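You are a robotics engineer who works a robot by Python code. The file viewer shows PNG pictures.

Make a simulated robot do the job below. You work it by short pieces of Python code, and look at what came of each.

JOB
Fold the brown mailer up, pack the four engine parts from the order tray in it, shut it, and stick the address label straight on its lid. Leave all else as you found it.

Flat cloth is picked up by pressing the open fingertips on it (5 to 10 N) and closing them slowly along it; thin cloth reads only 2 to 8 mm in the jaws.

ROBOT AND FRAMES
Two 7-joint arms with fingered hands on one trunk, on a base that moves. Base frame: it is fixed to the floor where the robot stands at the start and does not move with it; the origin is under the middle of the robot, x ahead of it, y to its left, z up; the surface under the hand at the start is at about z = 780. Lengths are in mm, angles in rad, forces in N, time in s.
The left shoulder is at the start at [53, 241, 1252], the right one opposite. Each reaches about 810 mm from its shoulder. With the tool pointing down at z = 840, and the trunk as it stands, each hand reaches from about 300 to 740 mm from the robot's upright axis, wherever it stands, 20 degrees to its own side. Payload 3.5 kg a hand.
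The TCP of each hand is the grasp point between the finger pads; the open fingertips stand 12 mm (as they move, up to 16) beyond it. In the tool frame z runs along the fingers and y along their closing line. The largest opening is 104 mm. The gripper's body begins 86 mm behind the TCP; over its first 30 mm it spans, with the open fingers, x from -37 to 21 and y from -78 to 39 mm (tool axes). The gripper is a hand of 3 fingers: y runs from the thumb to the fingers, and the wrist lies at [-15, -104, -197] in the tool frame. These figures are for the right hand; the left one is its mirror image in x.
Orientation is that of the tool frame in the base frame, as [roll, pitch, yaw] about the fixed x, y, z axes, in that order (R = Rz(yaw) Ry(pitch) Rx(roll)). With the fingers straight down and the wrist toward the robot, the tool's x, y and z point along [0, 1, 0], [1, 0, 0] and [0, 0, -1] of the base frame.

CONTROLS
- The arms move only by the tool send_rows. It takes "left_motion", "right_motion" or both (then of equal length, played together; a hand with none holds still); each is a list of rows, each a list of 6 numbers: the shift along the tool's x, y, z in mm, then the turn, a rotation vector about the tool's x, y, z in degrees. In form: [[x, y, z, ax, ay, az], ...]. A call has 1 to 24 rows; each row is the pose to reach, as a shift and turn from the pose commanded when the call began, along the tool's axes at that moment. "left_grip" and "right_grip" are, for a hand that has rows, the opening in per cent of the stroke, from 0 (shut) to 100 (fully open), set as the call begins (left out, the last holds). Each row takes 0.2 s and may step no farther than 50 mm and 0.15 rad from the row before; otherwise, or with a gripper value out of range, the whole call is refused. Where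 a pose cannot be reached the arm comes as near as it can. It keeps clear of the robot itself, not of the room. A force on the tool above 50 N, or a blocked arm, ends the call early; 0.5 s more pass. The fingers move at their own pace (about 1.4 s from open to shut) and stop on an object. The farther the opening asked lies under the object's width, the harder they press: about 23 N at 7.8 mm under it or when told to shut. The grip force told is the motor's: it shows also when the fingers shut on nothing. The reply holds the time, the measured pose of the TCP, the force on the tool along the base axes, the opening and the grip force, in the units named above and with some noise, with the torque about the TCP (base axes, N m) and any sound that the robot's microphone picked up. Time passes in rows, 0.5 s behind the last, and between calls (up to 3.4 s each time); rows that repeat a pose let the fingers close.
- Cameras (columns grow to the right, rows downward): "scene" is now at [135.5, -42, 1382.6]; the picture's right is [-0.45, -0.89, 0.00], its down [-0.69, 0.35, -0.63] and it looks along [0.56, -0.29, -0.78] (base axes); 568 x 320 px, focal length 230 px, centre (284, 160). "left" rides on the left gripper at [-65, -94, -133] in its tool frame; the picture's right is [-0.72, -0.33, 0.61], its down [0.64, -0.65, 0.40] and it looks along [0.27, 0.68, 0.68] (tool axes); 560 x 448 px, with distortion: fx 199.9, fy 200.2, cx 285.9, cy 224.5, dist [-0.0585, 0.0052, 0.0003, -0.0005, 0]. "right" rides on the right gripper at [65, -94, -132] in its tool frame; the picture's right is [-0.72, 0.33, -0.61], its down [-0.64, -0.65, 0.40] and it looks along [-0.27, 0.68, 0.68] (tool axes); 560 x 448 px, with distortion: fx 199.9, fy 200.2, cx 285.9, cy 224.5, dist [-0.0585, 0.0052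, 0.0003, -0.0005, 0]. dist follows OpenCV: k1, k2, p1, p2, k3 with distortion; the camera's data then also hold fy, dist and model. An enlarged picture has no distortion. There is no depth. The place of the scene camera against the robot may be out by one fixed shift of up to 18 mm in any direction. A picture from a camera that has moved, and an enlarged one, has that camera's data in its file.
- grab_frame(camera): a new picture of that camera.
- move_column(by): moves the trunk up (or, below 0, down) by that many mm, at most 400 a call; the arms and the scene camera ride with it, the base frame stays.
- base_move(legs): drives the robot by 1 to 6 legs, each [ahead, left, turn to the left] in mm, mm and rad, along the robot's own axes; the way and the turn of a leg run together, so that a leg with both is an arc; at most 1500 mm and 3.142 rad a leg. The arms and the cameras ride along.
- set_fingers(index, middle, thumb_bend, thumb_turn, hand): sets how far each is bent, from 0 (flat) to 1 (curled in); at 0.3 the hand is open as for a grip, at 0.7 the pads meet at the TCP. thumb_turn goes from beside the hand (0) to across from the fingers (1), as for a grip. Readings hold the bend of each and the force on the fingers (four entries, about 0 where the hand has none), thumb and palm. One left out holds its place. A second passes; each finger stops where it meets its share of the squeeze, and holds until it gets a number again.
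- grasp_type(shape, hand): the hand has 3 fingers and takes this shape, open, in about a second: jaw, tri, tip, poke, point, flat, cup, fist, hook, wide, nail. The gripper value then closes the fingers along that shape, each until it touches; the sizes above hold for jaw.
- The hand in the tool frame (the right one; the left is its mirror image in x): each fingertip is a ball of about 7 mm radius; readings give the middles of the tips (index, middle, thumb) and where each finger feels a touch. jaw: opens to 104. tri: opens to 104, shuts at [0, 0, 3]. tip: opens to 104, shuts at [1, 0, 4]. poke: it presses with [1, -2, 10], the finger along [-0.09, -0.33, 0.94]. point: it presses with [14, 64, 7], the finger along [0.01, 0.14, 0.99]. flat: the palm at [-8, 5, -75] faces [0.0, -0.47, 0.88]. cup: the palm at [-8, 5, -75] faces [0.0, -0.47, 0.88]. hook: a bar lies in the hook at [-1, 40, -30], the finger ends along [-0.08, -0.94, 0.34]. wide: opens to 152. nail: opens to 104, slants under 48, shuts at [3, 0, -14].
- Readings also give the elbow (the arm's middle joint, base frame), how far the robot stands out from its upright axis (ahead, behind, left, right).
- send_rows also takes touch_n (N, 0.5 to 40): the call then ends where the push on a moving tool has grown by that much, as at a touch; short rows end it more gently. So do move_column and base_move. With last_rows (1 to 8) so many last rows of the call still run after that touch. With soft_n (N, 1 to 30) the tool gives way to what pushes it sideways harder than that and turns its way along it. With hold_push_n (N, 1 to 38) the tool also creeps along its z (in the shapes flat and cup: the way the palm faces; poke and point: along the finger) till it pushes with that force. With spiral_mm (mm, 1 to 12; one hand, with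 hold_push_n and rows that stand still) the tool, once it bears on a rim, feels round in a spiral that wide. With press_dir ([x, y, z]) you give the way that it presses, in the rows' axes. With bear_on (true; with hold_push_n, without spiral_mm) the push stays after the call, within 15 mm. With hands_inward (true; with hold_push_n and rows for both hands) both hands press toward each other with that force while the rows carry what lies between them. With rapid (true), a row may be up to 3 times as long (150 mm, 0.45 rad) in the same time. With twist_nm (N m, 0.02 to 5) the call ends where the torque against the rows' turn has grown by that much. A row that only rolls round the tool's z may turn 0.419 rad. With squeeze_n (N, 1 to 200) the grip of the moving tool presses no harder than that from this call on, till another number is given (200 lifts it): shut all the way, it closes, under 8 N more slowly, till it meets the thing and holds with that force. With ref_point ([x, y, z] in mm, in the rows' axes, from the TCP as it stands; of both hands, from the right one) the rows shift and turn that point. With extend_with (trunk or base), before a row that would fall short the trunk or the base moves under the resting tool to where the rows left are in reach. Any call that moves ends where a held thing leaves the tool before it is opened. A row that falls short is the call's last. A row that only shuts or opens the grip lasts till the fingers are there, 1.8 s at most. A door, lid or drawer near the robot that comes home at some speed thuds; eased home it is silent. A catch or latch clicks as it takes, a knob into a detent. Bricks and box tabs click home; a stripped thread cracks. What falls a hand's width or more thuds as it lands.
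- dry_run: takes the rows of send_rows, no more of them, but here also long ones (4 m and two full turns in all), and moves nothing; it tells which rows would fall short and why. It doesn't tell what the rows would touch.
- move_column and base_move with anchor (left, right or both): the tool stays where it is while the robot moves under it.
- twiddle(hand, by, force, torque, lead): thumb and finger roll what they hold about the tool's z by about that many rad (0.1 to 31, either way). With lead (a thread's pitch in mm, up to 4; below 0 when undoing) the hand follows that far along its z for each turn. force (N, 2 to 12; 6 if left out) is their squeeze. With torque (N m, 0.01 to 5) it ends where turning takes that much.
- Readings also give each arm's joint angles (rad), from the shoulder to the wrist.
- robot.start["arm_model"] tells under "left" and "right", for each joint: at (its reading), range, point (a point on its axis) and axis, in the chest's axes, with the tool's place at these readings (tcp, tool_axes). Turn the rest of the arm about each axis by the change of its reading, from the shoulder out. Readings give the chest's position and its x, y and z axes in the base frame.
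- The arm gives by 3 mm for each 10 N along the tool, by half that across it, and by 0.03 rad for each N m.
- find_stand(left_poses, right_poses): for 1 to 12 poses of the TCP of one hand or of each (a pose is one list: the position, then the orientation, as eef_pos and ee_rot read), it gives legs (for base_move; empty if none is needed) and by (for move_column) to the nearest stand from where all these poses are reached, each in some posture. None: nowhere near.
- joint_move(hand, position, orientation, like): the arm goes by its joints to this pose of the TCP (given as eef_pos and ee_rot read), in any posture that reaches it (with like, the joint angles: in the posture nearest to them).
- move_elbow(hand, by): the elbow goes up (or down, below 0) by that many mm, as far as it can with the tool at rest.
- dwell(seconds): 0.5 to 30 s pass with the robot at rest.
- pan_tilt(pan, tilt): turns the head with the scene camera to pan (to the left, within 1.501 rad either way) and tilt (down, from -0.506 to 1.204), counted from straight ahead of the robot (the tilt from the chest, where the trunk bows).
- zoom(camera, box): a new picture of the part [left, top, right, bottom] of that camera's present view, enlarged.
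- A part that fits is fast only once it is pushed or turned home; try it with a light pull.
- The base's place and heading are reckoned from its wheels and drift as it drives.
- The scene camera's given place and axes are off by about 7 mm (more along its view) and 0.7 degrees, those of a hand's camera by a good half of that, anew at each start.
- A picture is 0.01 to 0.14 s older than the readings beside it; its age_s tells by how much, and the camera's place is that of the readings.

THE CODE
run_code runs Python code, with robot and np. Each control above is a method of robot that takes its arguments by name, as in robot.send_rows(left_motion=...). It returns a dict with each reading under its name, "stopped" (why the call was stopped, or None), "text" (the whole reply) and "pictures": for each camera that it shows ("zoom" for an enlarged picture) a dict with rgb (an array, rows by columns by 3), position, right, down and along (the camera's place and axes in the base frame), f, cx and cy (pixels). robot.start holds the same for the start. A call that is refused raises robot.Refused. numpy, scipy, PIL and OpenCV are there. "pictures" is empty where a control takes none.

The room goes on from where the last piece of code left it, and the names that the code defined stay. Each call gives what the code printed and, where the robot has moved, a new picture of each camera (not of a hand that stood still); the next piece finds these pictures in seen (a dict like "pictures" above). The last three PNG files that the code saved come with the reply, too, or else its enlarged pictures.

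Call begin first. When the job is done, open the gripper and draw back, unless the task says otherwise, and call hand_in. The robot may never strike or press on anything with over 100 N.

Request:
begin()

```text
The code runs in /workdir/runs/start0.
time: 0.0
left_eef_pos: [470.6, 20.0, 1155.9]
left_ee_rot: [3.141, 0.0, 1.571]
left_force: [0.6, -0.8, 0.2]
left_ft_torque: [-0.01, 0.04, -0.01]
left_width: 103.5
left_finger_force: 0.1
left_shape: jaw
left_bend: [0.3, 0.3, 0.3, 0.97]
left_finger forces: [0.0, 0.1, 0.0, 0.0, 0.0, 0.0]
left_fingertips: [[-6.0, 58.1, 3.1], [11.3, 59.0, 4.1], [0.0, -58.8, 1.8]]
left_joint angles: [1.494, 0.208, -1.037, 1.88, 0.827, -2.011, 1.274]
left_elbow: [350.1, 279.2, 1216.8]
right_eef_pos: [363.2, -337.4, 1005.9]
right_ee_rot: [3.141, -0.001, 1.573]
right_force: [0.4, 0.1, 0.5]
right_ft_torque: [0.01, 0.0, 0.01]
right_width: 103.5
right_finger_force: 0.0
right_shape: jaw
right_bend: [0.3, 0.3, 0.3, 0.97]
right_finger forces: [0.0, 0.0, 0.0, 0.1, 0.0, 0.0]
right_fingertips: [[5.9, 57.4, 2.6], [-11.2, 58.7, 3.3], [0.4, -59.1, 2.4]]
right_joint angles: [-0.093, 0.935, 0.269, 2.498, 0.803, -1.55, 0.581]
right_elbow: [48.6, -486.2, 1076.0]
trunk travel left (down, up): [-348.0, 406.0]
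robot x, y, heading: [0.0, 0.1, -0.003]
stands out: [548.0, 240.0, 343.0, 566.0]
chest position: [33.8, 0.1, 1253.7]
chest axes: [[0.9957, 0.0, -0.0924], [0.0, 1.0, 0.0], [0.0924, 0.0, 0.9957]]
head pan, tilt: [-0.471, 0.89]
at 0 s; pictures: scene, right, left
```

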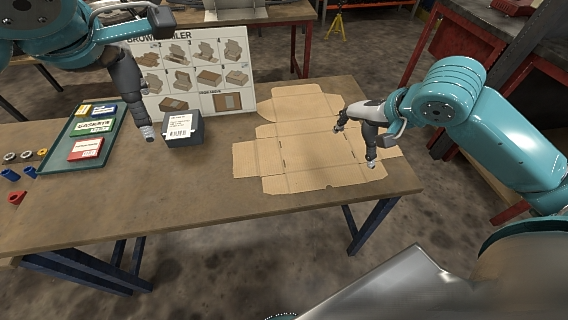

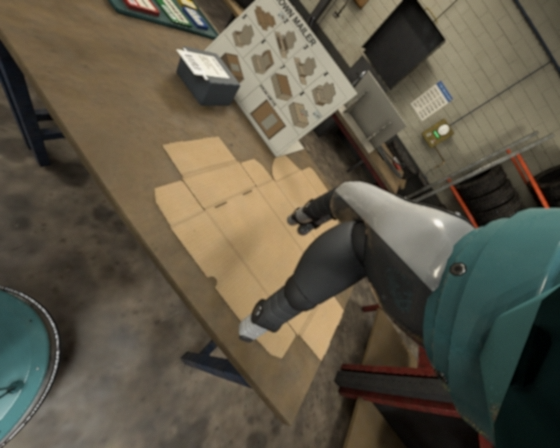

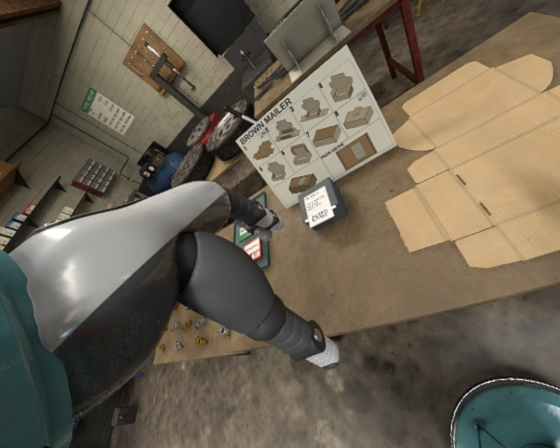

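```python
from PIL import Image
import cv2, json
def save(p,name):
    Image.fromarray(np.asarray(p['rgb']).astype(np.uint8)).save(name)
print(robot.start.keys())
print(robot.start['arm_model'])
r=robot.zoom(camera='scene',box=[120,20,265,125]); save(r['pictures']['zoom'],'a.png'); print(r['text'], r['pictures']['zoom']['rgb'].shape)
r=robot.zoom(camera='left',box=[230,40,410,220]); save(r['pictures']['zoom'],'b.png')
r=robot.zoom(camera='scene',box=[220,70,420,210]); save(r['pictures']['zoom'],'c.png')
```

```text
dict_keys(['stopped', 'text', 'time', 'left_eef_pos', 'left_ee_rot', 'left_force', 'left_ft_torque', 'left_width', 'left_finger_force', 'left_shape', 'left_bend', 'left_finger forces', 'left_fingertips', 'left_joint angles', 'left_elbow', 'right_eef_pos', 'right_ee_rot', 'right_force', 'right_ft_torque', 'right_width', 'right_finger_force', 'right_shape', 'right_bend', 'right_finger forces', 'right_fingertips', 'right_joint angles', 'right_elbow', 'trunk travel left (down, up)', 'robot x, y, heading', 'stands out', 'chest position', 'chest axes', 'head pan, tilt', 'pictures', 'arm_model'])
{'left': {'at': [1.4933, 0.20804, -1.0376, 1.87989, 0.82816, -2.0101, 1.27409], 'range': [[-1.15192, 2.96706], [-0.40143, 2.56563], [-2.56563, 2.56563], [0.03491, 2.51327], [-2.86234, 2.86234], [-2.00713, 2.00713], [-3.00197, 3.00197]], 'point': [[20.0, 173.5, 0.0], [20.0, 240.5, 0.0], [108.3, 259.2, -6.9], [320.4, 278.6, -8.7], [341.0, 199.8, 37.4], [323.9, 35.9, 130.7], [360.9, 35.9, 90.0]], 'axis': [[0.0, -1.0, 0.0], [0.0774, 0.0, 0.997], [-0.9755, -0.2065, 0.0758], [0.038, -0.4974, -0.8667], [0.0903, 0.8655, -0.4927], [-0.7074, -0.2925, -0.6434], [-0.6728, 0.0, 0.7398]], 'slides': [False, False, False, False, False, False, False], 'tcp': [446.1, 20.8, -56.1], 'tool_axes':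 [[0.0, 1.0, 0.0], [0.9957, 0.0, 0.0921], [0.0921, 0.0, -0.9957]]}, 'right': {'at': [-0.09268, 0.93532, 0.26948, 2.49809, 0.80338, -1.55038, 0.58067], 'range': [[-1.15192, 2.96706], [-0.40143, 2.56563], [-2.56563, 2.56563], [0.03491, 2.51327], [-2.86234, 2.86234], [-2.00713, 2.00713], [-3.00197, 3.00197]], 'point': [[20.0, -173.5, 0.0], [20.0, -240.5, 0.0], [15.0, -313.3, -53.5], [31.6, -487.8, -174.7], [109.4, -456.4, -133.3], [229.0, -352.4, -29.7], [266.0, -352.4, -70.3]], 'axis': [[0.0, -1.0, 0.0], [-0.9957, 0.0, 0.0925], [-0.0549, -0.8048, -0.591], [-0.1933, -0.5721, 0.7971], [0.6317, 0.5491, 0.5473], [0.4062, -0.8357, 0.3696], [0.673, -0.0001, -0.7396]], 'slides': [False, False, False, False, False, False, False], 'tcp': [351.2, -337.4, -216.4], 'tool_axes': [[-0.0005, 1.0, -0.0005], [0.9957, 0.0005, 0.0924], [0.0924, -0.0004, -0.9957]]}}
3.05 times; it has an f, cx and cy of its own (320, 568, 3)
at 0 s; pictures: a.png, b.png, c.png
```

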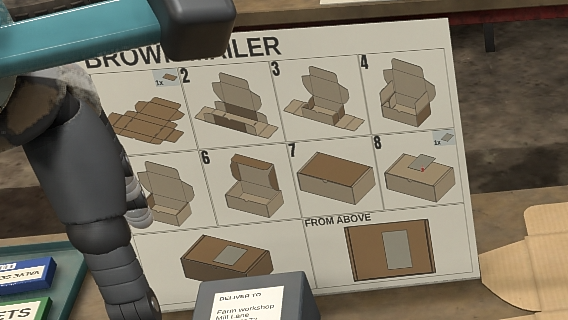

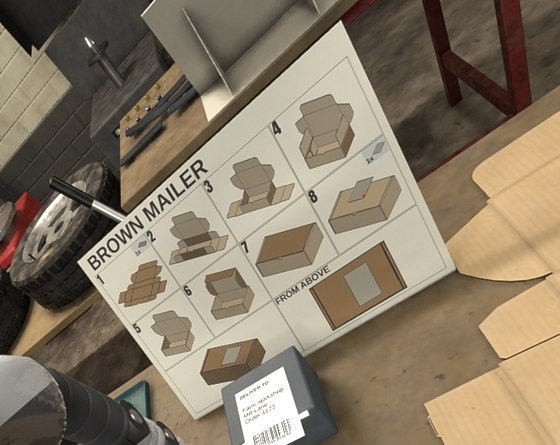

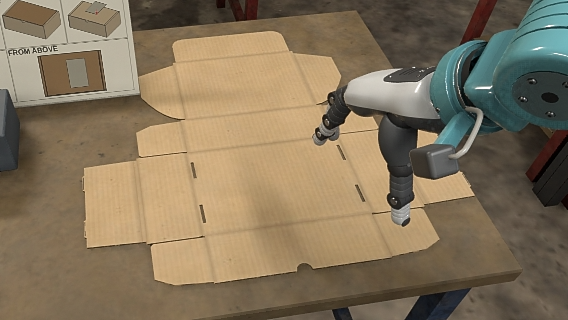

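```python
def up(p,name,s=2):
    im=Image.fromarray(np.asarray(p['rgb']).astype(np.uint8)); im=im.resize((im.width*s,im.height*s),Image.LANCZOS); im.save(name)
r=robot.zoom(camera='scene',box=[135,36,215,75]); up(r['pictures']['zoom'],'a.png'); print(r['text'])
r=robot.zoom(camera='scene',box=[175,34,255,72]); up(r['pictures']['zoom'],'b.png')
r=robot.zoom(camera='scene',box=[160,62,260,118]); up(r['pictures']['zoom'],'c.png')
```

```text
7.10 times; it has an f, cx and cy of its own
at 0 s; pictures: a.png, b.png, c.png
```

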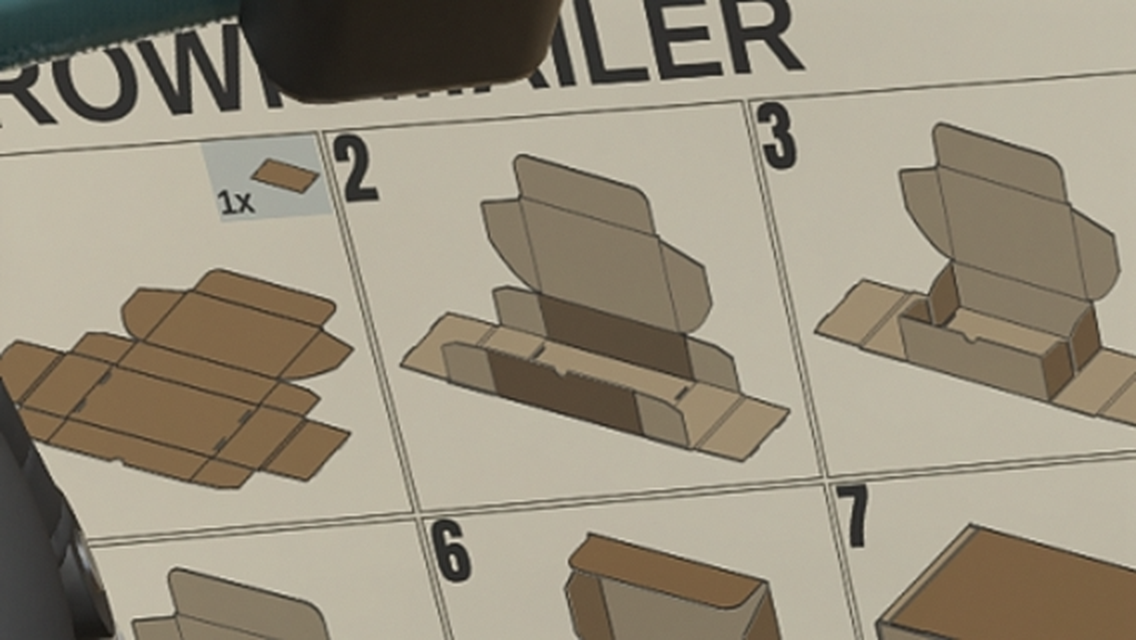

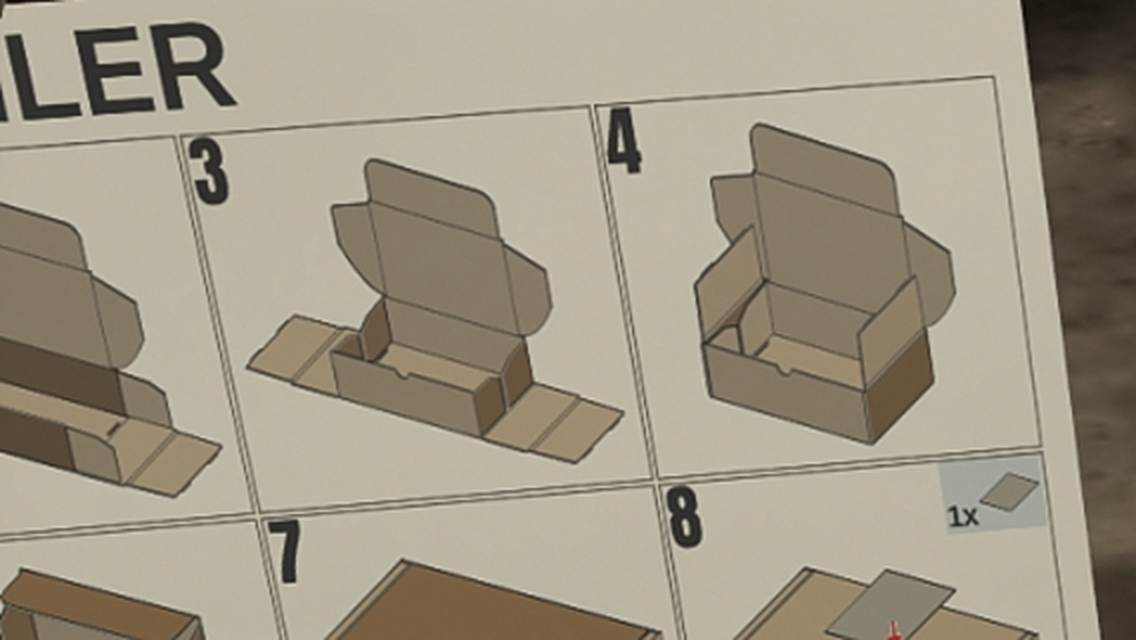

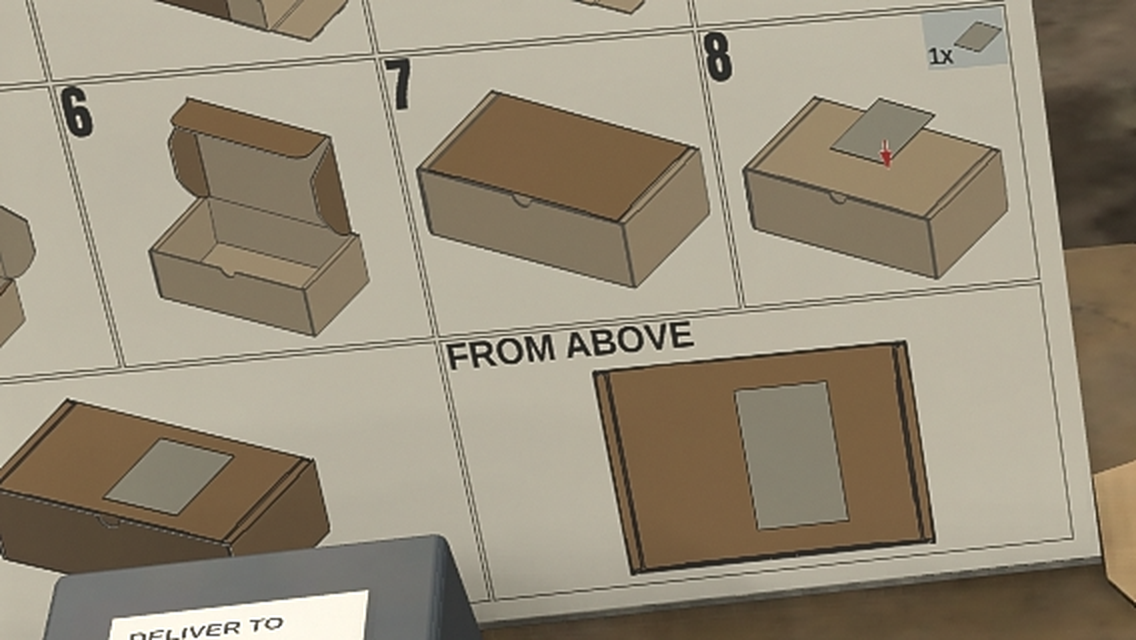

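```python
from scipy.spatial.transform import Rotation as Rot, Slerp
from PIL import ImageDraw
def ray(p,u,v):
    x=(u-p['cx'])/p['f']; y=(v-p['cy'])/p.get('fy',p['f'])
    if 'dist' in p and p['dist'] is not None:
        K=np.array([[p['f'],0,p['cx']],[0,p.get('fy',p['f']),p['cy']],[0,0,1.]])
        x,y=cv2.undistortPoints(np.array([[[u,v]]],float),K,np.array(p['dist'],float))[0,0]
    d=np.array(p['along'])+x*np.array(p['right'])+y*np.array(p['down'])
    return np.array(p['position'],float),d/np.linalg.norm(d)
def onz(p,u,v,z):
    o,d=ray(p,u,v); return o+d*(z-o[2])/d[2]
def proj(p,P):
    P=np.atleast_2d(np.array(P,float))-np.array(p['position'])
    c=np.stack([P@np.array(p['right']),P@np.array(p['down']),P@np.array(p['along'])],1)
    x=c[:,0]/c[:,2]; y=c[:,1]/c[:,2]
    if 'dist' in p and p['dist'] is not None:
        k1,k2,p1,p2,k3=p['dist']; r2=x*x+y*y; k=1+k1*r2+k2*r2*r2+k3*r2**3
        x,y=x*k+2*p1*x*y+p2*(r2+2*x*x), y*k+p1*(r2+2*y*y)+2*p2*x*y
    return np.stack([p['cx']+p['f']*x,p['cy']+p.get('fy',p['f'])*y],1)
def tri(obs):
    A=np.zeros((3,3));b=np.zeros(3);rs=[]
    for p,u,v in obs:
        o,d=ray(p,u,v); M=np.eye(3)-np.outer(d,d); A+=M;b+=M@o; rs.append((o,M))
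    X=np.linalg.solve(A,b); return X,[round(float(np.linalg.norm(M@(X-o))),1) for o,M in rs]
np.set_printoptions(precision=1,suppress=True,linewidth=160)
P0=robot.start['pictures']
print({k:v for k,v in P0['scene'].items() if k!='rgb'})
print({k:v for k,v in P0['left'].items() if k!='rgb'})
s=P0['scene']
for n,uv in dict(fl=(233,178),fl2=(232,143),front_l=(263,192),tuck_l=(271,88),tuck_r=(320,84),tblcorner=(423,190),tbl2=(0,257),tblfar=(352,75),label=(180,128),tray=(38,172),tray2=(103,166),tray3=(125,100),board_r=(257,113)).items():
    print(n,onz(s,*uv,780))
r=robot.zoom(camera='scene',box=[0,85,150,215]); up(r['pictures']['zoom'],'a.png')
r=robot.zoom(camera='scene',box=[150,100,220,155]); up(r['pictures']['zoom'],'b.png')
r=robot.zoom(camera='left',box=[245,135,325,199]); up(r['pictures']['zoom'],'c.png')
```

```text
{'position': array([ 135.5,  -42. , 1382.6]), 'right': array([-0.5, -0.9,  0. ]), 'down': array([-0.7,  0.4, -0.6]), 'along': array([ 0.6, -0.3, -0.8]), 'f': 229.9, 'cx': 284.0, 'cy': 160.0, 'age_s': 0.023}
{'position': array([ 377.7,  -44. , 1289.3]), 'right': array([-0.3, -0.7, -0.6]), 'down': array([-0.7,  0.6, -0.4]), 'along': array([ 0.7,  0.3, -0.7]), 'f': 199.9, 'cx': 285.9, 'cy': 224.5, 'fy': 200.2, 'dist': array([-0.1,  0. ,  0. , -0. ,  0. ]), 'model': 'radial', 'age_s': 0.046}
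fl [578.4 -85.7 780. ]
fl2 [ 725.1 -132.5  780. ]
front_l [ 488.2 -149.9  780. ]
tuck_l [ 970.5 -400.7  780. ]
tuck_r [ 897.  -615.2  780. ]
tblcorner [ 273.4 -587.8  780. ]
tbl2 [614.4 515.4 780. ]
tblfar [ 891.7 -793.8  780. ]
label [889.3  18.2 780. ]
tray [886.8 469.1 780. ]
tray2 [818.8 281.3 780. ]
tray3 [1173.2  193.3  780. ]
board_r [ 838.  -276.8  780. ]
at 0 s; pictures: a.png, b.png, c.png
```

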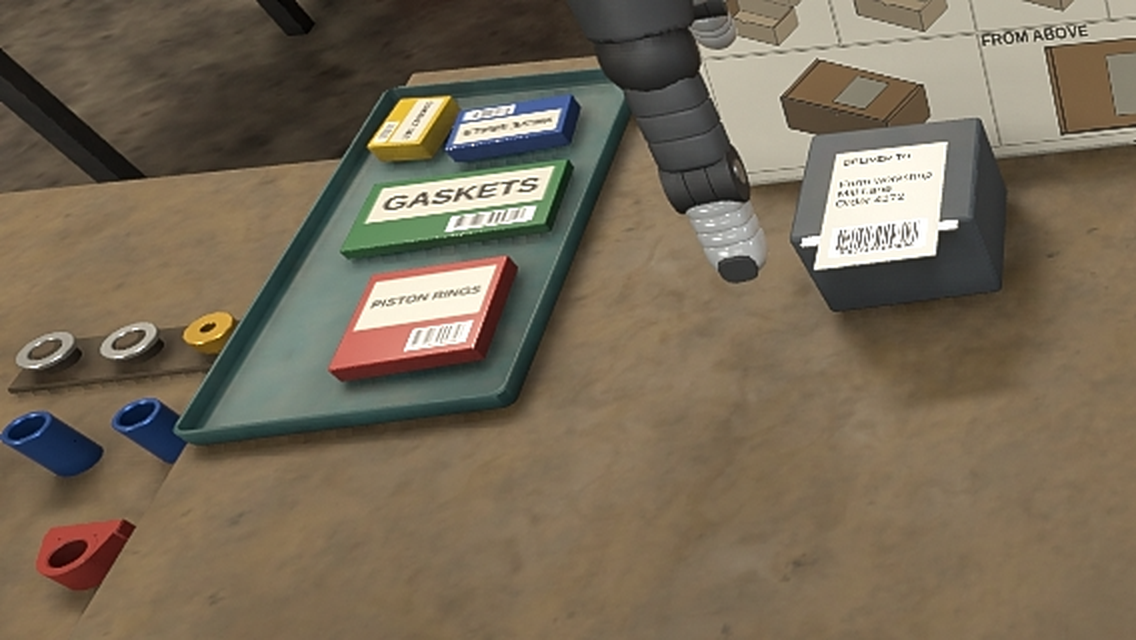

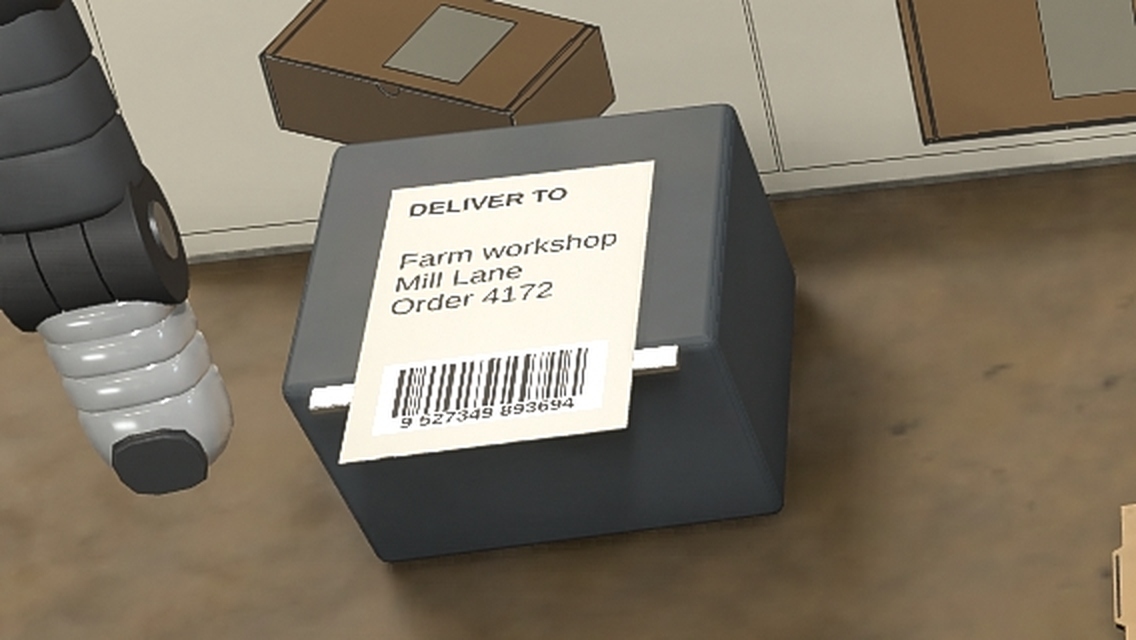

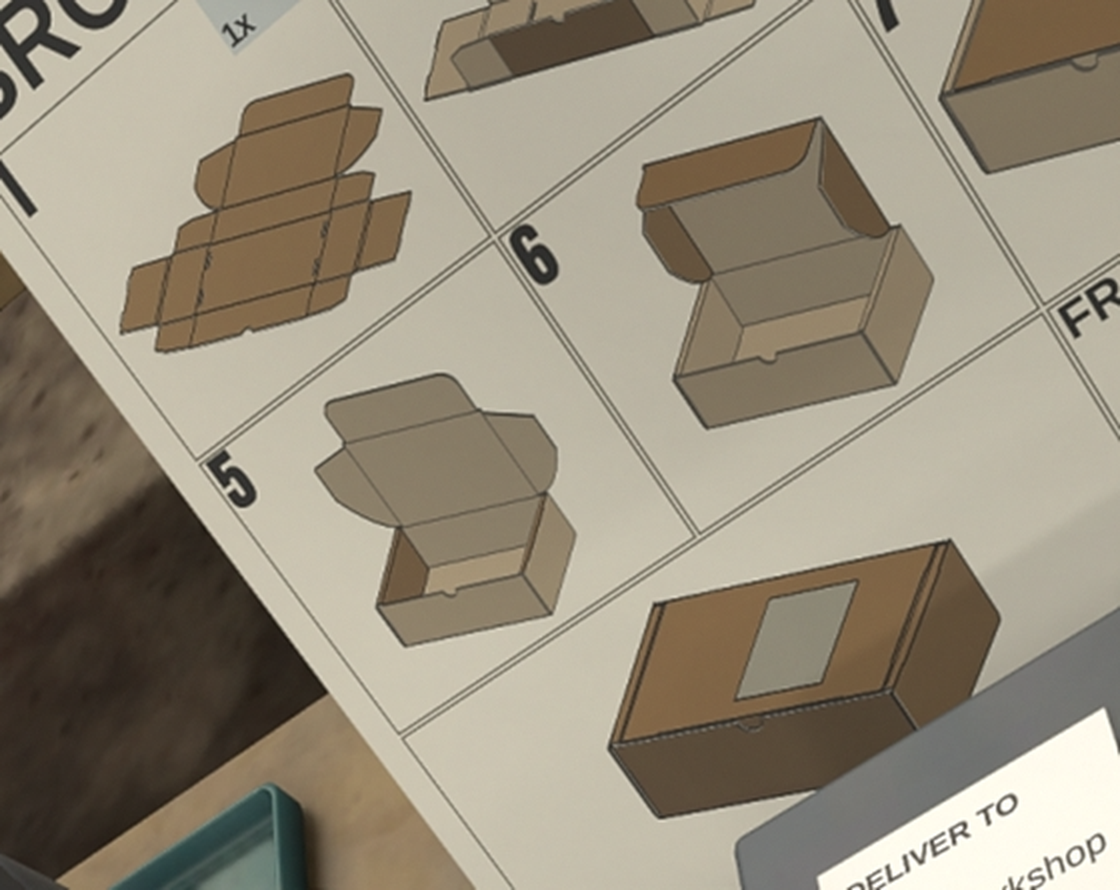

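```python
S=dict(robot.start)
LOG=[]
def upd(r):
    global S
    for k,v in r.items():
        if k not in('pictures',): S[k]=v
    return r
def pose(h):
    return np.array(S[h+'_eef_pos'],float), Rot.from_euler('xyz',S[h+'_ee_rot']).as_matrix()
def rel(p0,R0,p,R):
    return list(R0.T@(np.array(p)-p0))+list(np.degrees(Rot.from_matrix(R0.T@R).as_rotvec()))
def interp(p0,R0,p1,R1,step=40,astep=0.12,n=None):
    rv=Rot.from_matrix(R0.T@R1).as_rotvec()
    if n is None: n=int(max(1,np.ceil(np.linalg.norm(p1-p0)/step),np.ceil(np.linalg.norm(rv)/astep)))
    return [(p0+(p1-p0)*(i+1)/n, R0@Rot.from_rotvec(rv*(i+1)/n).as_matrix()) for i in range(n)]
def brief(r,hs=('left','right')):
    s=f"t={r['time']} stop={r['stopped']}"
    for h in hs:
        s+=f"\n  {h}: p={np.array(r[h+'_eef_pos'])} rpy={np.round(r[h+'_ee_rot'],3).tolist()} F={np.array(r[h+'_force'])} w={r[h+'_width']} gf={r[h+'_finger_force']}"
    ex=[l for l in r['text'].split('\n') if not l.startswith(('left_','right_','time','trunk tr','robot x','stands out','chest','head pan'))]
    print(s,ex if ex else '')
def send(paths,grip={},quiet=False,**kw):
    # paths: {hand:[(p,R),...]} in the base frame; split in calls of 24 rows
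    n=max(len(v) for v in paths.values())
    paths={h:list(v)+[v[-1]]*(n-len(v)) for h,v in paths.items()}
    i=0
    while i<n:
        a={}
        for h,v in paths.items():
            p0,R0=pose(h)
            a[h+'_motion']=[[float(x) for x in rel(p0,R0,p,R)] for p,R in v[i:i+24]]
            if h in grip and i==0: a[h+'_grip']=float(grip[h])
        r=upd(robot.send_rows(**a,**kw)); i+=24
        if r['stopped']: break
    if not quiet: brief(r,list(paths))
    return r
def line(h,wps,step=40,astep=0.12):
    p0,R0=pose(h); out=[]
    for p,R in wps:
        p=p0 if p is None else np.array(p,float); R=R0 if R is None else R
        out+=interp(p0,R0,p,R,step,astep); p0,R0=p,R
    return out
def go(h,p=None,R=None,grip=None,step=40,astep=0.12,**kw):
    return send({h:line(h,[(p,R)],step,astep)},{} if grip is None else {h:grip},**kw)
go('right',[330,-400,1150])
r=upd(robot.pan_tilt(pan=-0.55,tilt=0.9))
p=robot.grab_frame(camera='scene')['pictures']['scene']
print(r['text'])
```

```text
t=1.5 stop=None
  right: p=[ 330.  -399.9 1150.8] rpy=[3.141, -0.001, 1.574] F=[-0.5 -0.2 -0.4] w=103.7 gf=0.0 ["right joints allow a turn about the tool's z of: [2.618, -3.665]"]
time: 2.5
left_eef_pos: [470.6, 20.0, 1155.9]
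left_ee_rot: [3.141, 0.0, 1.571]
left_force: [0.0, 0.4, -1.2]
left_ft_torque: [-0.02, -0.04, 0.02]
left_width: 103.5
left_finger_force: 0.0
left_shape: jaw
left_bend: [0.3, 0.3, 0.3, 0.97]
left_finger forces: [0.0, 0.0, 0.0, 0.0, 0.0, 0.0]
left_fingertips: [[-6.0, 58.1, 3.1], [11.3, 59.0, 4.1], [0.0, -58.8, 1.8]]
left_joint angles: [1.492, 0.208, -1.038, 1.88, 0.827, -2.009, 1.274]
left_elbow: [348.7, 278.5, 1216.0]
right_eef_pos: [330.3, -399.9, 1150.3]
right_ee_rot: [3.141, -0.001, 1.573]
right_force: [-0.7, 0.4, 0.2]
right_ft_torque: [0.02, 0.01, 0.02]
right_width: 103.7
right_finger_force: 0.1
right_shape: jaw
right_bend: [0.3, 0.3, 0.3, 0.97]
right_finger forces: [0.1, 0.1, 0.0, 0.2, 0.0, 0.0]
right_fingertips: [[5.9, 57.4, 2.6], [-11.2, 58.7, 3.3], [0.4, -59.1, 2.4]]
right_joint angles: [-0.023, 1.161, 0.827, 2.405, 1.386, -1.801, 0.518]
right_elbow: [58.8, -524.3, 1149.4]
trunk travel left (down, up): [-348.0, 406.0]
robot x, y, heading: [0.0, 0.1, -0.003]
stands out: [548.0, 240.0, 343.0, 598.0]
chest position: [33.7, 0.1, 1253.9]
chest axes: [[0.9957, 0.0, -0.0923], [0.0, 1.0, 0.0], [0.0923, 0.0, 0.9957]]
head pan, tilt: [-0.548, 0.901]
at 3 s; pictures: scene, right
```

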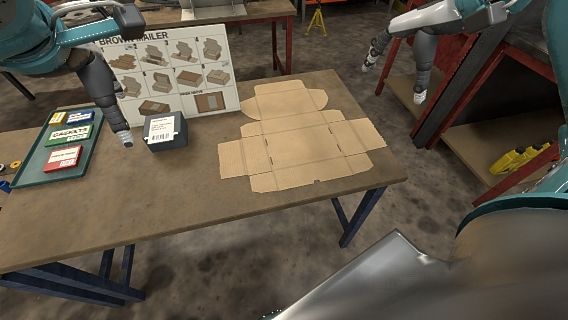

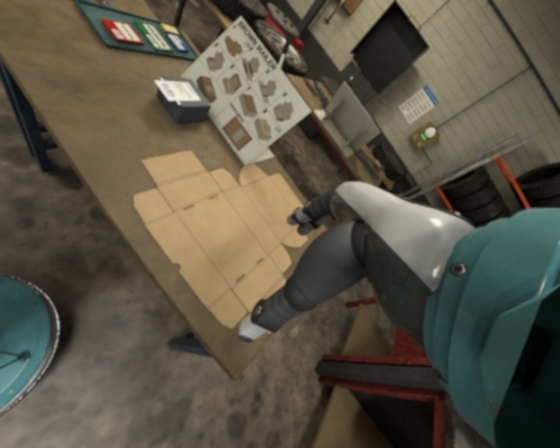

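```python
def zoom(cam,box):
    return robot.zoom(camera=cam,box=[float(b) for b in box])['pictures']['zoom']
def ortho(ps,c,ang,w,h,z,s=2.0,grid=50):
    # top view: image up = direction ang (base frame), centre c; coordinates: a (to the right), b (ahead)
    eb=np.array([np.cos(ang),np.sin(ang),0]); ea=np.array([np.sin(ang),-np.cos(ang),0])
    W,H=int(w*s),int(h*s)
    A,B=np.meshgrid((np.arange(W)-W/2)/s,(H/2-np.arange(H))/s)
    P=np.array([c[0],c[1],z])+A.reshape(-1,1)*ea+B.reshape(-1,1)*eb
    out=np.zeros((H,W,3),np.uint8)
    for p in ps:
        uv=proj(p,P).astype(np.float32); img=np.asarray(p['rgb']).astype(np.uint8)
        ok=((uv[:,0]>1)&(uv[:,1]>1)&(uv[:,0]<img.shape[1]-2)&(uv[:,1]<img.shape[0]-2)).reshape(H,W)
        o=cv2.remap(img,uv[:,0].reshape(H,W)-0.5,uv[:,1].reshape(H,W)-0.5,cv2.INTER_CUBIC)
        out[ok]=o[ok]
    im=Image.fromarray(out); d=ImageDraw.Draw(im)
    if grid:
        for a in range(-int(w/2//grid)*grid,int(w/2)+1,grid):
            d.text((W/2+a*s+2,2),str(a),fill=(255,255,0))
            for b in range(-int(h/2//grid)*grid,int(h/2)+1,grid):
                x,y=W/2+a*s,H/2-b*s; d.line([x-3,y,x+3,y],fill=(0,255,255)); d.line([x,y-3,x,y+3],fill=(0,255,255))
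        for b in range(-int(h/2//grid)*grid,int(h/2)+1,grid): d.text((2,H/2-b*s),str(b),fill=(255,255,0))
    return im
zs=[zoom('scene',[190,60,420,210])]
for bx in ([210,70,310,126],[300,70,400,126],[210,110,310,166],[300,110,400,166],[210,150,310,206],[300,150,400,206]):
    zs.append(zoom('scene',bx))
c=onz(seen['scene'],300,147,782); print(c)
ortho(zs,[620,-380],np.radians(-17),720,720,782,s=1.6).save('a.png')
up(zs[5],'b.png'); up(zs[6],'c.png')
```

```text
[ 556.7 -372.8  782. ]
at 3 s; pictures: a.png, b.png, c.png
```

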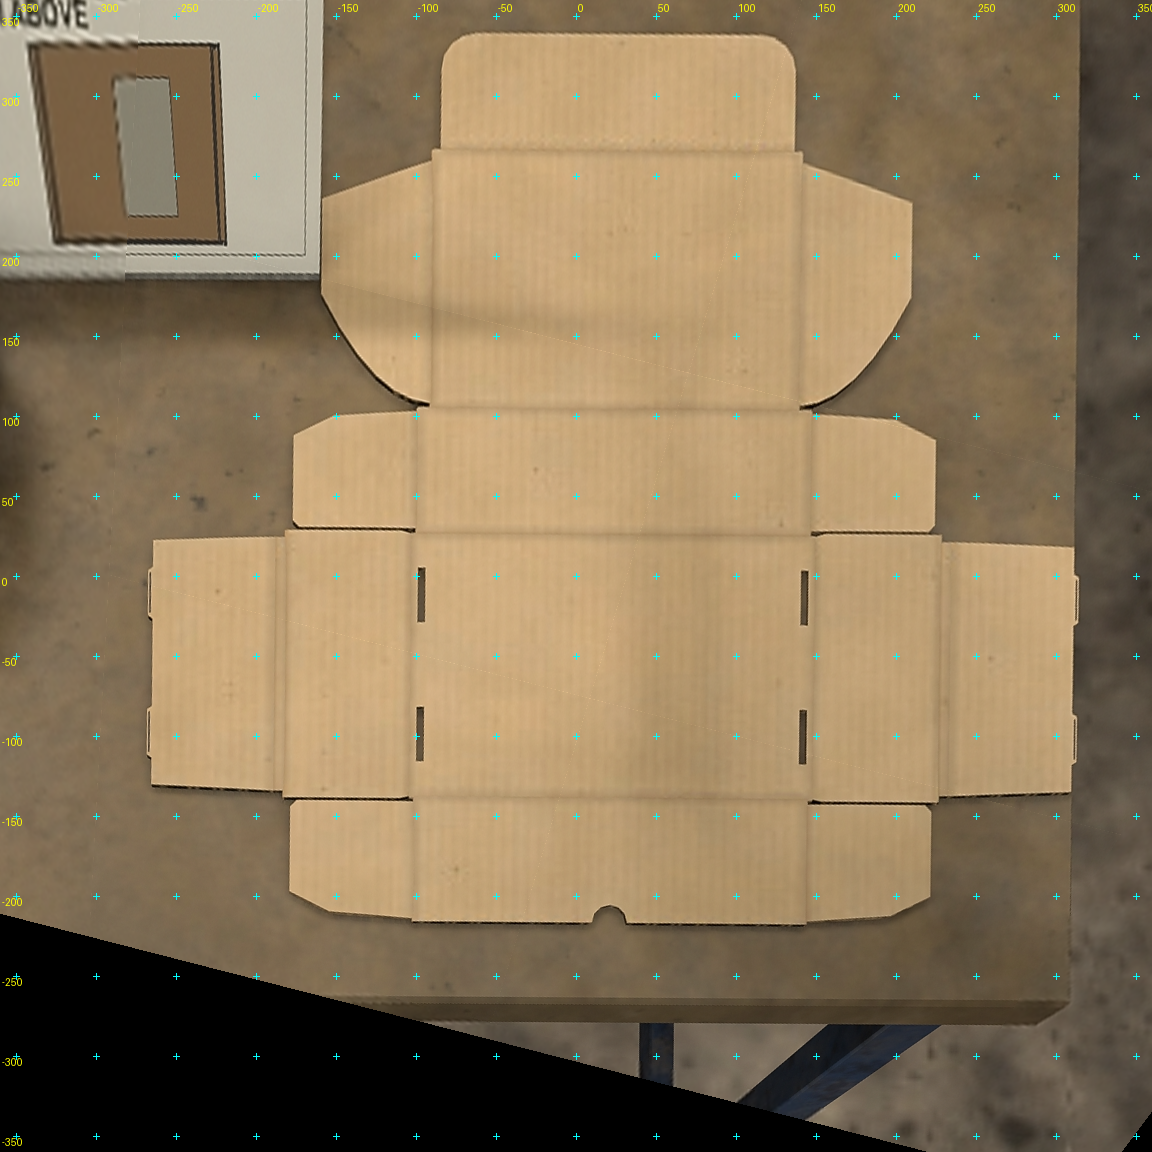

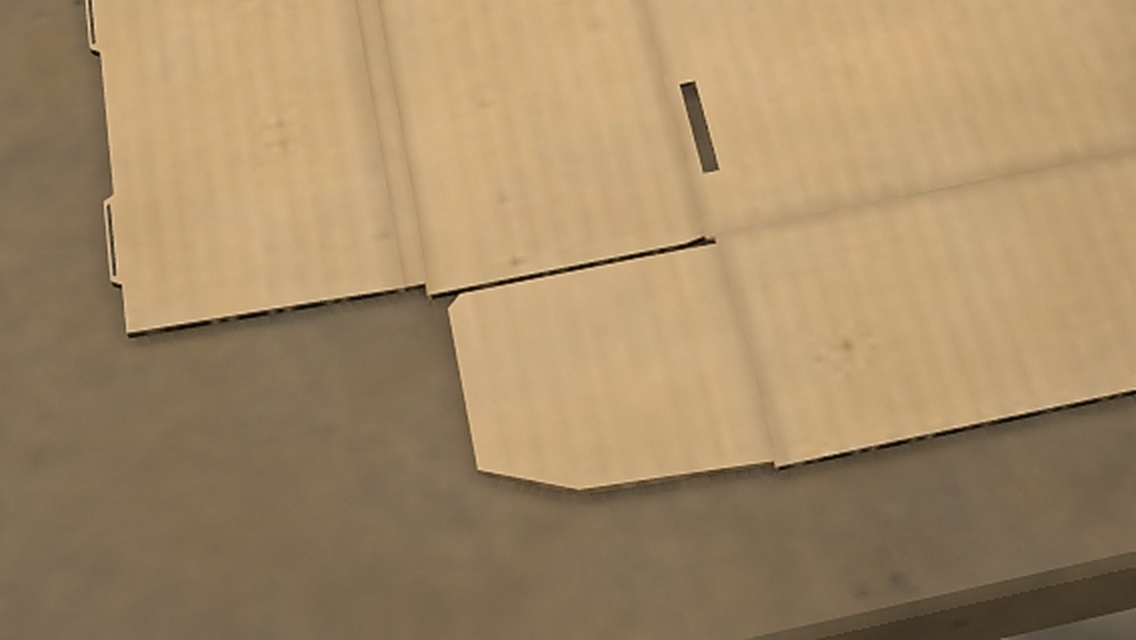

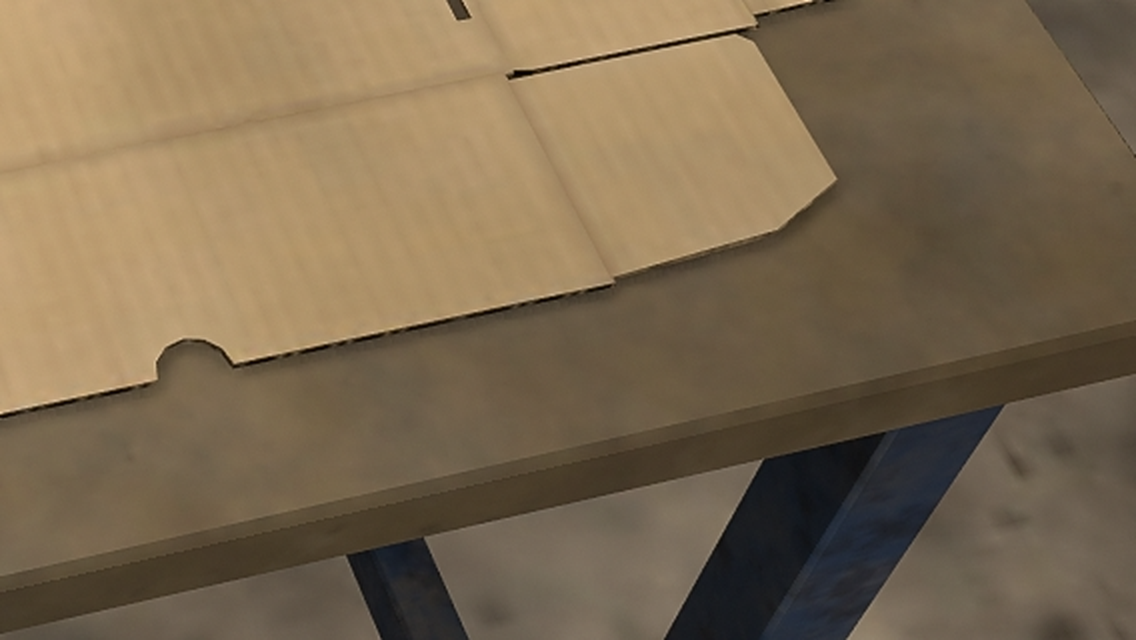

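```python
ang0=np.radians(-17.3)
EB=np.array([np.cos(ang0),np.sin(ang0),0]); EL=np.array([-np.sin(ang0),np.cos(ang0),0])
s=seen['scene']
def tf(P): return np.array([P@EB,P@EL,P[2]])
print('corner',tf(onz(s,408,177,780)),'edge',tf(onz(s,0,265,780)),'leg',tf(onz(s,344,248,0)),'leg2',tf(onz(s,138,302,0)), 'base c',tf(np.array([560,-385,780])))
print('red bench',tf(onz(s,472,204,0)),tf(onz(s,413,140,0)))
upd(robot.pan_tilt(pan=-1.1,tilt=1.1)); p=robot.grab_frame(camera='scene')['pictures']['scene']; up(p,'a.png')
upd(robot.pan_tilt(pan=0.0,tilt=1.2)); p=robot.grab_frame(camera='scene')['pictures']['scene']; up(p,'b.png')
pr=seen['right']
print('robot base edge',[onz(pr,u,v,z) for u,v in[(58,335)] for z in (150,250,350)])
```

```text
corner [ 439.9 -485.3  780. ] edge [452.5 632.8 780. ] leg [ 473.9 -454.5    0. ] leg2 [478.9 683.1   0. ] base c [ 649.2 -201.1  780. ]
red bench [  533.1 -1395.8     0. ] [ 1145.2 -1354.1     0. ]
robot base edge [array([ 154.4, -173. ,  150. ]), array([ 161.6, -187.4,  250. ]), array([ 168.9, -201.8,  350. ])]
at 6 s; pictures: scene, a.png, b.png
```

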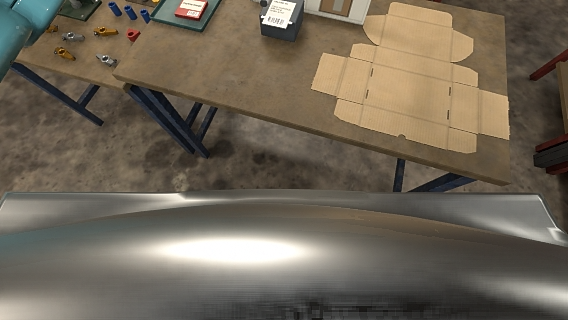

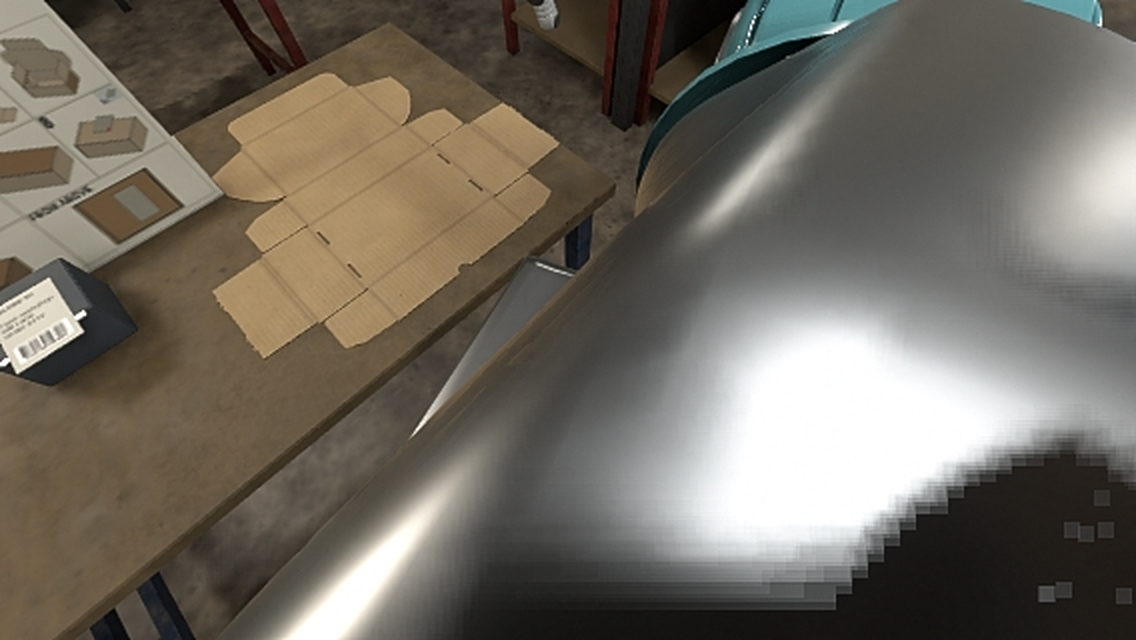

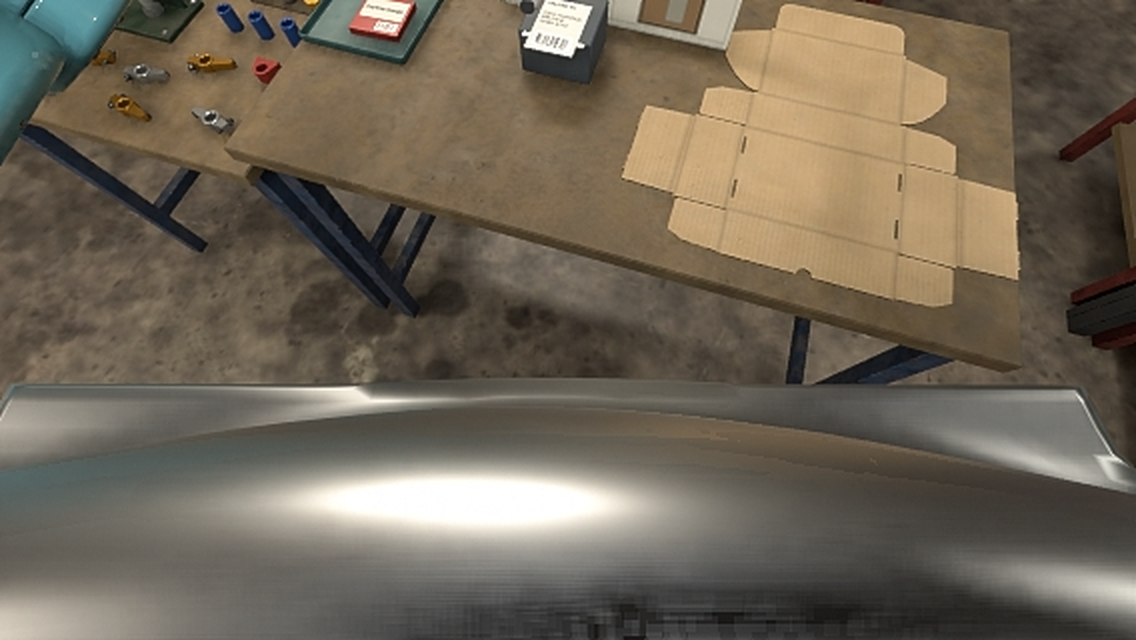

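```python
r=upd(robot.base_move(legs=[[0,0,-0.299],[140,-200,0]])); brief(r); print(r['robot x, y, heading'],r['stands out'])
r=upd(robot.pan_tilt(pan=0.0,tilt=0.9))
```

```text
t=8.7 stop=None
  left: p=[ 535.1 -339.1 1155.9] rpy=[-3.14, 0.0, 1.282] F=[0.  0.7 0.6] w=103.5 gf=0.1
  right: p=[ 279.9 -702.6 1149.8] rpy=[3.141, -0.001, 1.283] F=[-0.8 -0.7 -0.3] w=103.7 gf=0.0 
[73.3, -224.1, -0.29] [549.0, 240.0, 342.0, 598.0]
at 10 s; pictures: scene, right, left
```

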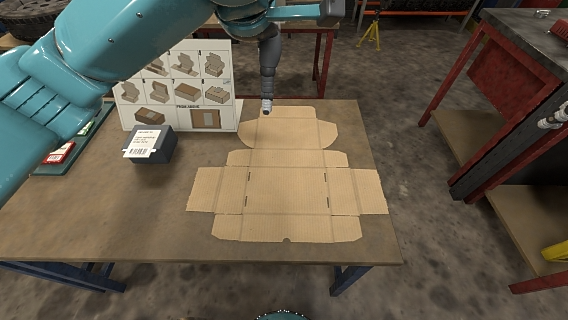

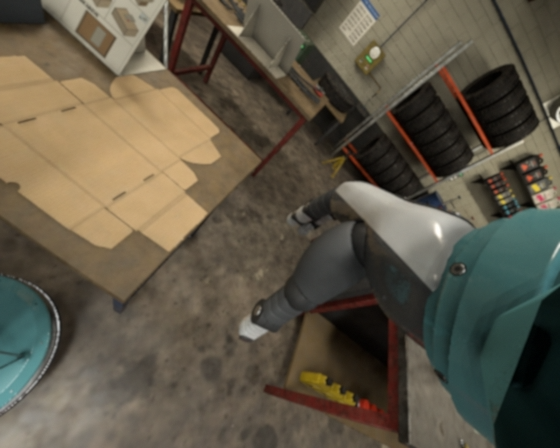

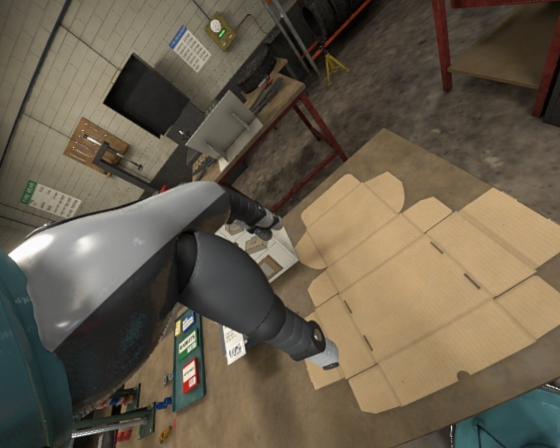

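```python
WO=np.array([73.3,-224.1,0]); WA=-0.30
WR=Rot.from_euler('z',WA).as_matrix()
def toW(p): return WR.T@(np.array(p,float)-WO)
def fromW(p): return WR@np.array(p,float)+WO
def pose(h):
    return toW(S[h+'_eef_pos']), WR.T@Rot.from_euler('xyz',S[h+'_ee_rot']).as_matrix()
def force(h): return WR.T@np.array(S[h+'_force'],float)
def Wp(p):
    q=dict(p)
    if q.get('W'): return q
    q['position']=toW(p['position'])
    for k in('right','down','along'): q[k]=WR.T@np.array(p[k],float)
    q['W']=True; return q
def zoom(cam,box): return Wp(robot.zoom(camera=cam,box=[float(b) for b in box])['pictures']['zoom'])
def grab(cam): return Wp(robot.grab_frame(camera=cam)['pictures'][cam])
R0=np.array([[0,1,0],[1,0,0],[0,0,-1.]])   # fingers down, wrist toward robot (columns x,y,z)
def Rx(d): return Rot.from_euler('x',d,degrees=True).as_matrix()
def Ry(d): return Rot.from_euler('y',d,degrees=True).as_matrix()
def Rz(d): return Rot.from_euler('z',d,degrees=True).as_matrix()
def tips(h):
    p,R=pose(h); return p+np.array(S[h+'_fingertips'])@R.T
def brief(r,hs=('left','right')):
    s=f"t={r['time']} stop={r['stopped']}"
    for h in hs:
        p,R=pose(h)
        s+=f"\n  {h}: p={p} z={np.round(R[:,2],2).tolist()} y={np.round(R[:,1],2).tolist()} F={force(h)} w={r[h+'_width']} gf={r[h+'_finger_force']} ff={r[h+'_finger forces']}"
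    ex=[l for l in r['text'].split('\n') if not l.startswith(('left_','right_','time','trunk tr','robot x','stands out','chest','head pan')) and 'joints allow a turn' not in l]
    print(s,ex if ex else '')
def shape(h,sh): r=upd(robot.grasp_type(shape=sh,hand=h)); return r
def jmove(h,p,R,like=None):
    a=dict(hand=h,position=[float(x) for x in fromW(p)],orientation=[float(x) for x in Rot.from_matrix(WR@R).as_euler('xyz')])
    if like is not None: a['like']=[float(x) for x in like]
    r=upd(robot.joint_move(**a)); brief(r,[h]); return r
def dry(h,path):
    p0,R0_=pose(h)
    return robot.dry_run(**{h+'_motion':[[float(x) for x in rel(p0,R0_,np.array(p,float),R)] for p,R in path]})['text']
def zat(cam,P,half,name=None,s=2,pic=None):
    p=pic or grab(cam); u,v=proj(p,P)[0]; H,W=p['rgb'].shape[:2]
    hw=half; hh=half*H/W
    u=min(max(u,hw),W-hw); v=min(max(v,hh),H-hh)
    z=zoom(cam,[u-hw,v-hh,u+hw,v+hh])
    if name: up(z,name,s)
    return z
send({'left':line('left',[([450,230,1050],R0)]),'right':line('right',[([450,-60,1000],Rz(60)@R0)])})
r=shape('right','nail'); brief(r); print(S['right_fingertips'],S['right_bend'])
r=go('right',grip=40); r=go('right'); print(S['right_fingertips'],S['right_bend'])
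zat('scene',pose('right')[0]+[0,0,40],90,'a.png')
zat('left',pose('right')[0]+[0,0,30],70,'b.png')
zat('right',pose('right')[0],80,'c.png')
```

```text
t=12.5 stop=None
  left: p=[ 450.5  229.8 1049.8] z=[0.01, -0.0, -1.0] y=[1.0, 0.0, 0.01] F=[ 0.1  0.9 -0.1] w=103.5 gf=0.0 ff=[0.1, 0.0, 0.0, 0.0, 0.0, 0.0]
  right: p=[450.  -60.6 999. ] z=[-0.0, -0.0, -1.0] y=[0.5, 0.86, -0.0] F=[-0.5 -0.3 -0.2] w=103.7 gf=0.1 ff=[0.1, 0.1, 0.0, 0.0, 0.1, 0.0] 
t=13.4 stop=None
  left: p=[ 450.7  230.  1049.4] z=[0.0, -0.0, -1.0] y=[1.0, 0.0, 0.0] F=[-0.3  0.1 -0.5] w=103.5 gf=0.0 ff=[0.1, 0.0, 0.1, 0.0, 0.0, 0.0]
  right: p=[450.1 -60.8 998.6] z=[-0.0, 0.0, -1.0] y=[0.5, 0.87, 0.0] F=[ 0.3 -0.5 -0.3] w=103.1 gf=0.2 ff=[0.0, 0.0, 0.0, 0.0, 0.0, 0.0] 
[[0.9, 58.6, 3.2], [-8.7, -3.3, -44.0], [0.4, -59.1, 2.4]] [0.31, 0.92, 0.3, 0.97]
t=14.8 stop=None
  right: p=[450.2 -60.8 998.6] z=[0.0, 0.0, -1.0] y=[0.5, 0.87, 0.0] F=[-0.8  0.4  0.2] w=42.1 gf=0.0 ff=[0.0, 0.0, 0.0, 0.0, 0.0, 0.0] 
t=15.1 stop=None
  right: p=[450.2 -60.8 998.6] z=[0.0, 0.0, -1.0] y=[0.5, 0.87, 0.0] F=[-1.  -0.4  0.4] w=41.8 gf=0.0 ff=[0.1, 0.0, 0.1, 0.1, 0.0, 0.0] 
[[0.7, 27.8, -13.5], [-9.4, -3.7, -46.9], [1.5, -28.0, -14.7]] [0.64, 0.93, 0.42, 1.0]
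at 15 s; pictures: scene, right, left, a.png, b.png, c.png
```

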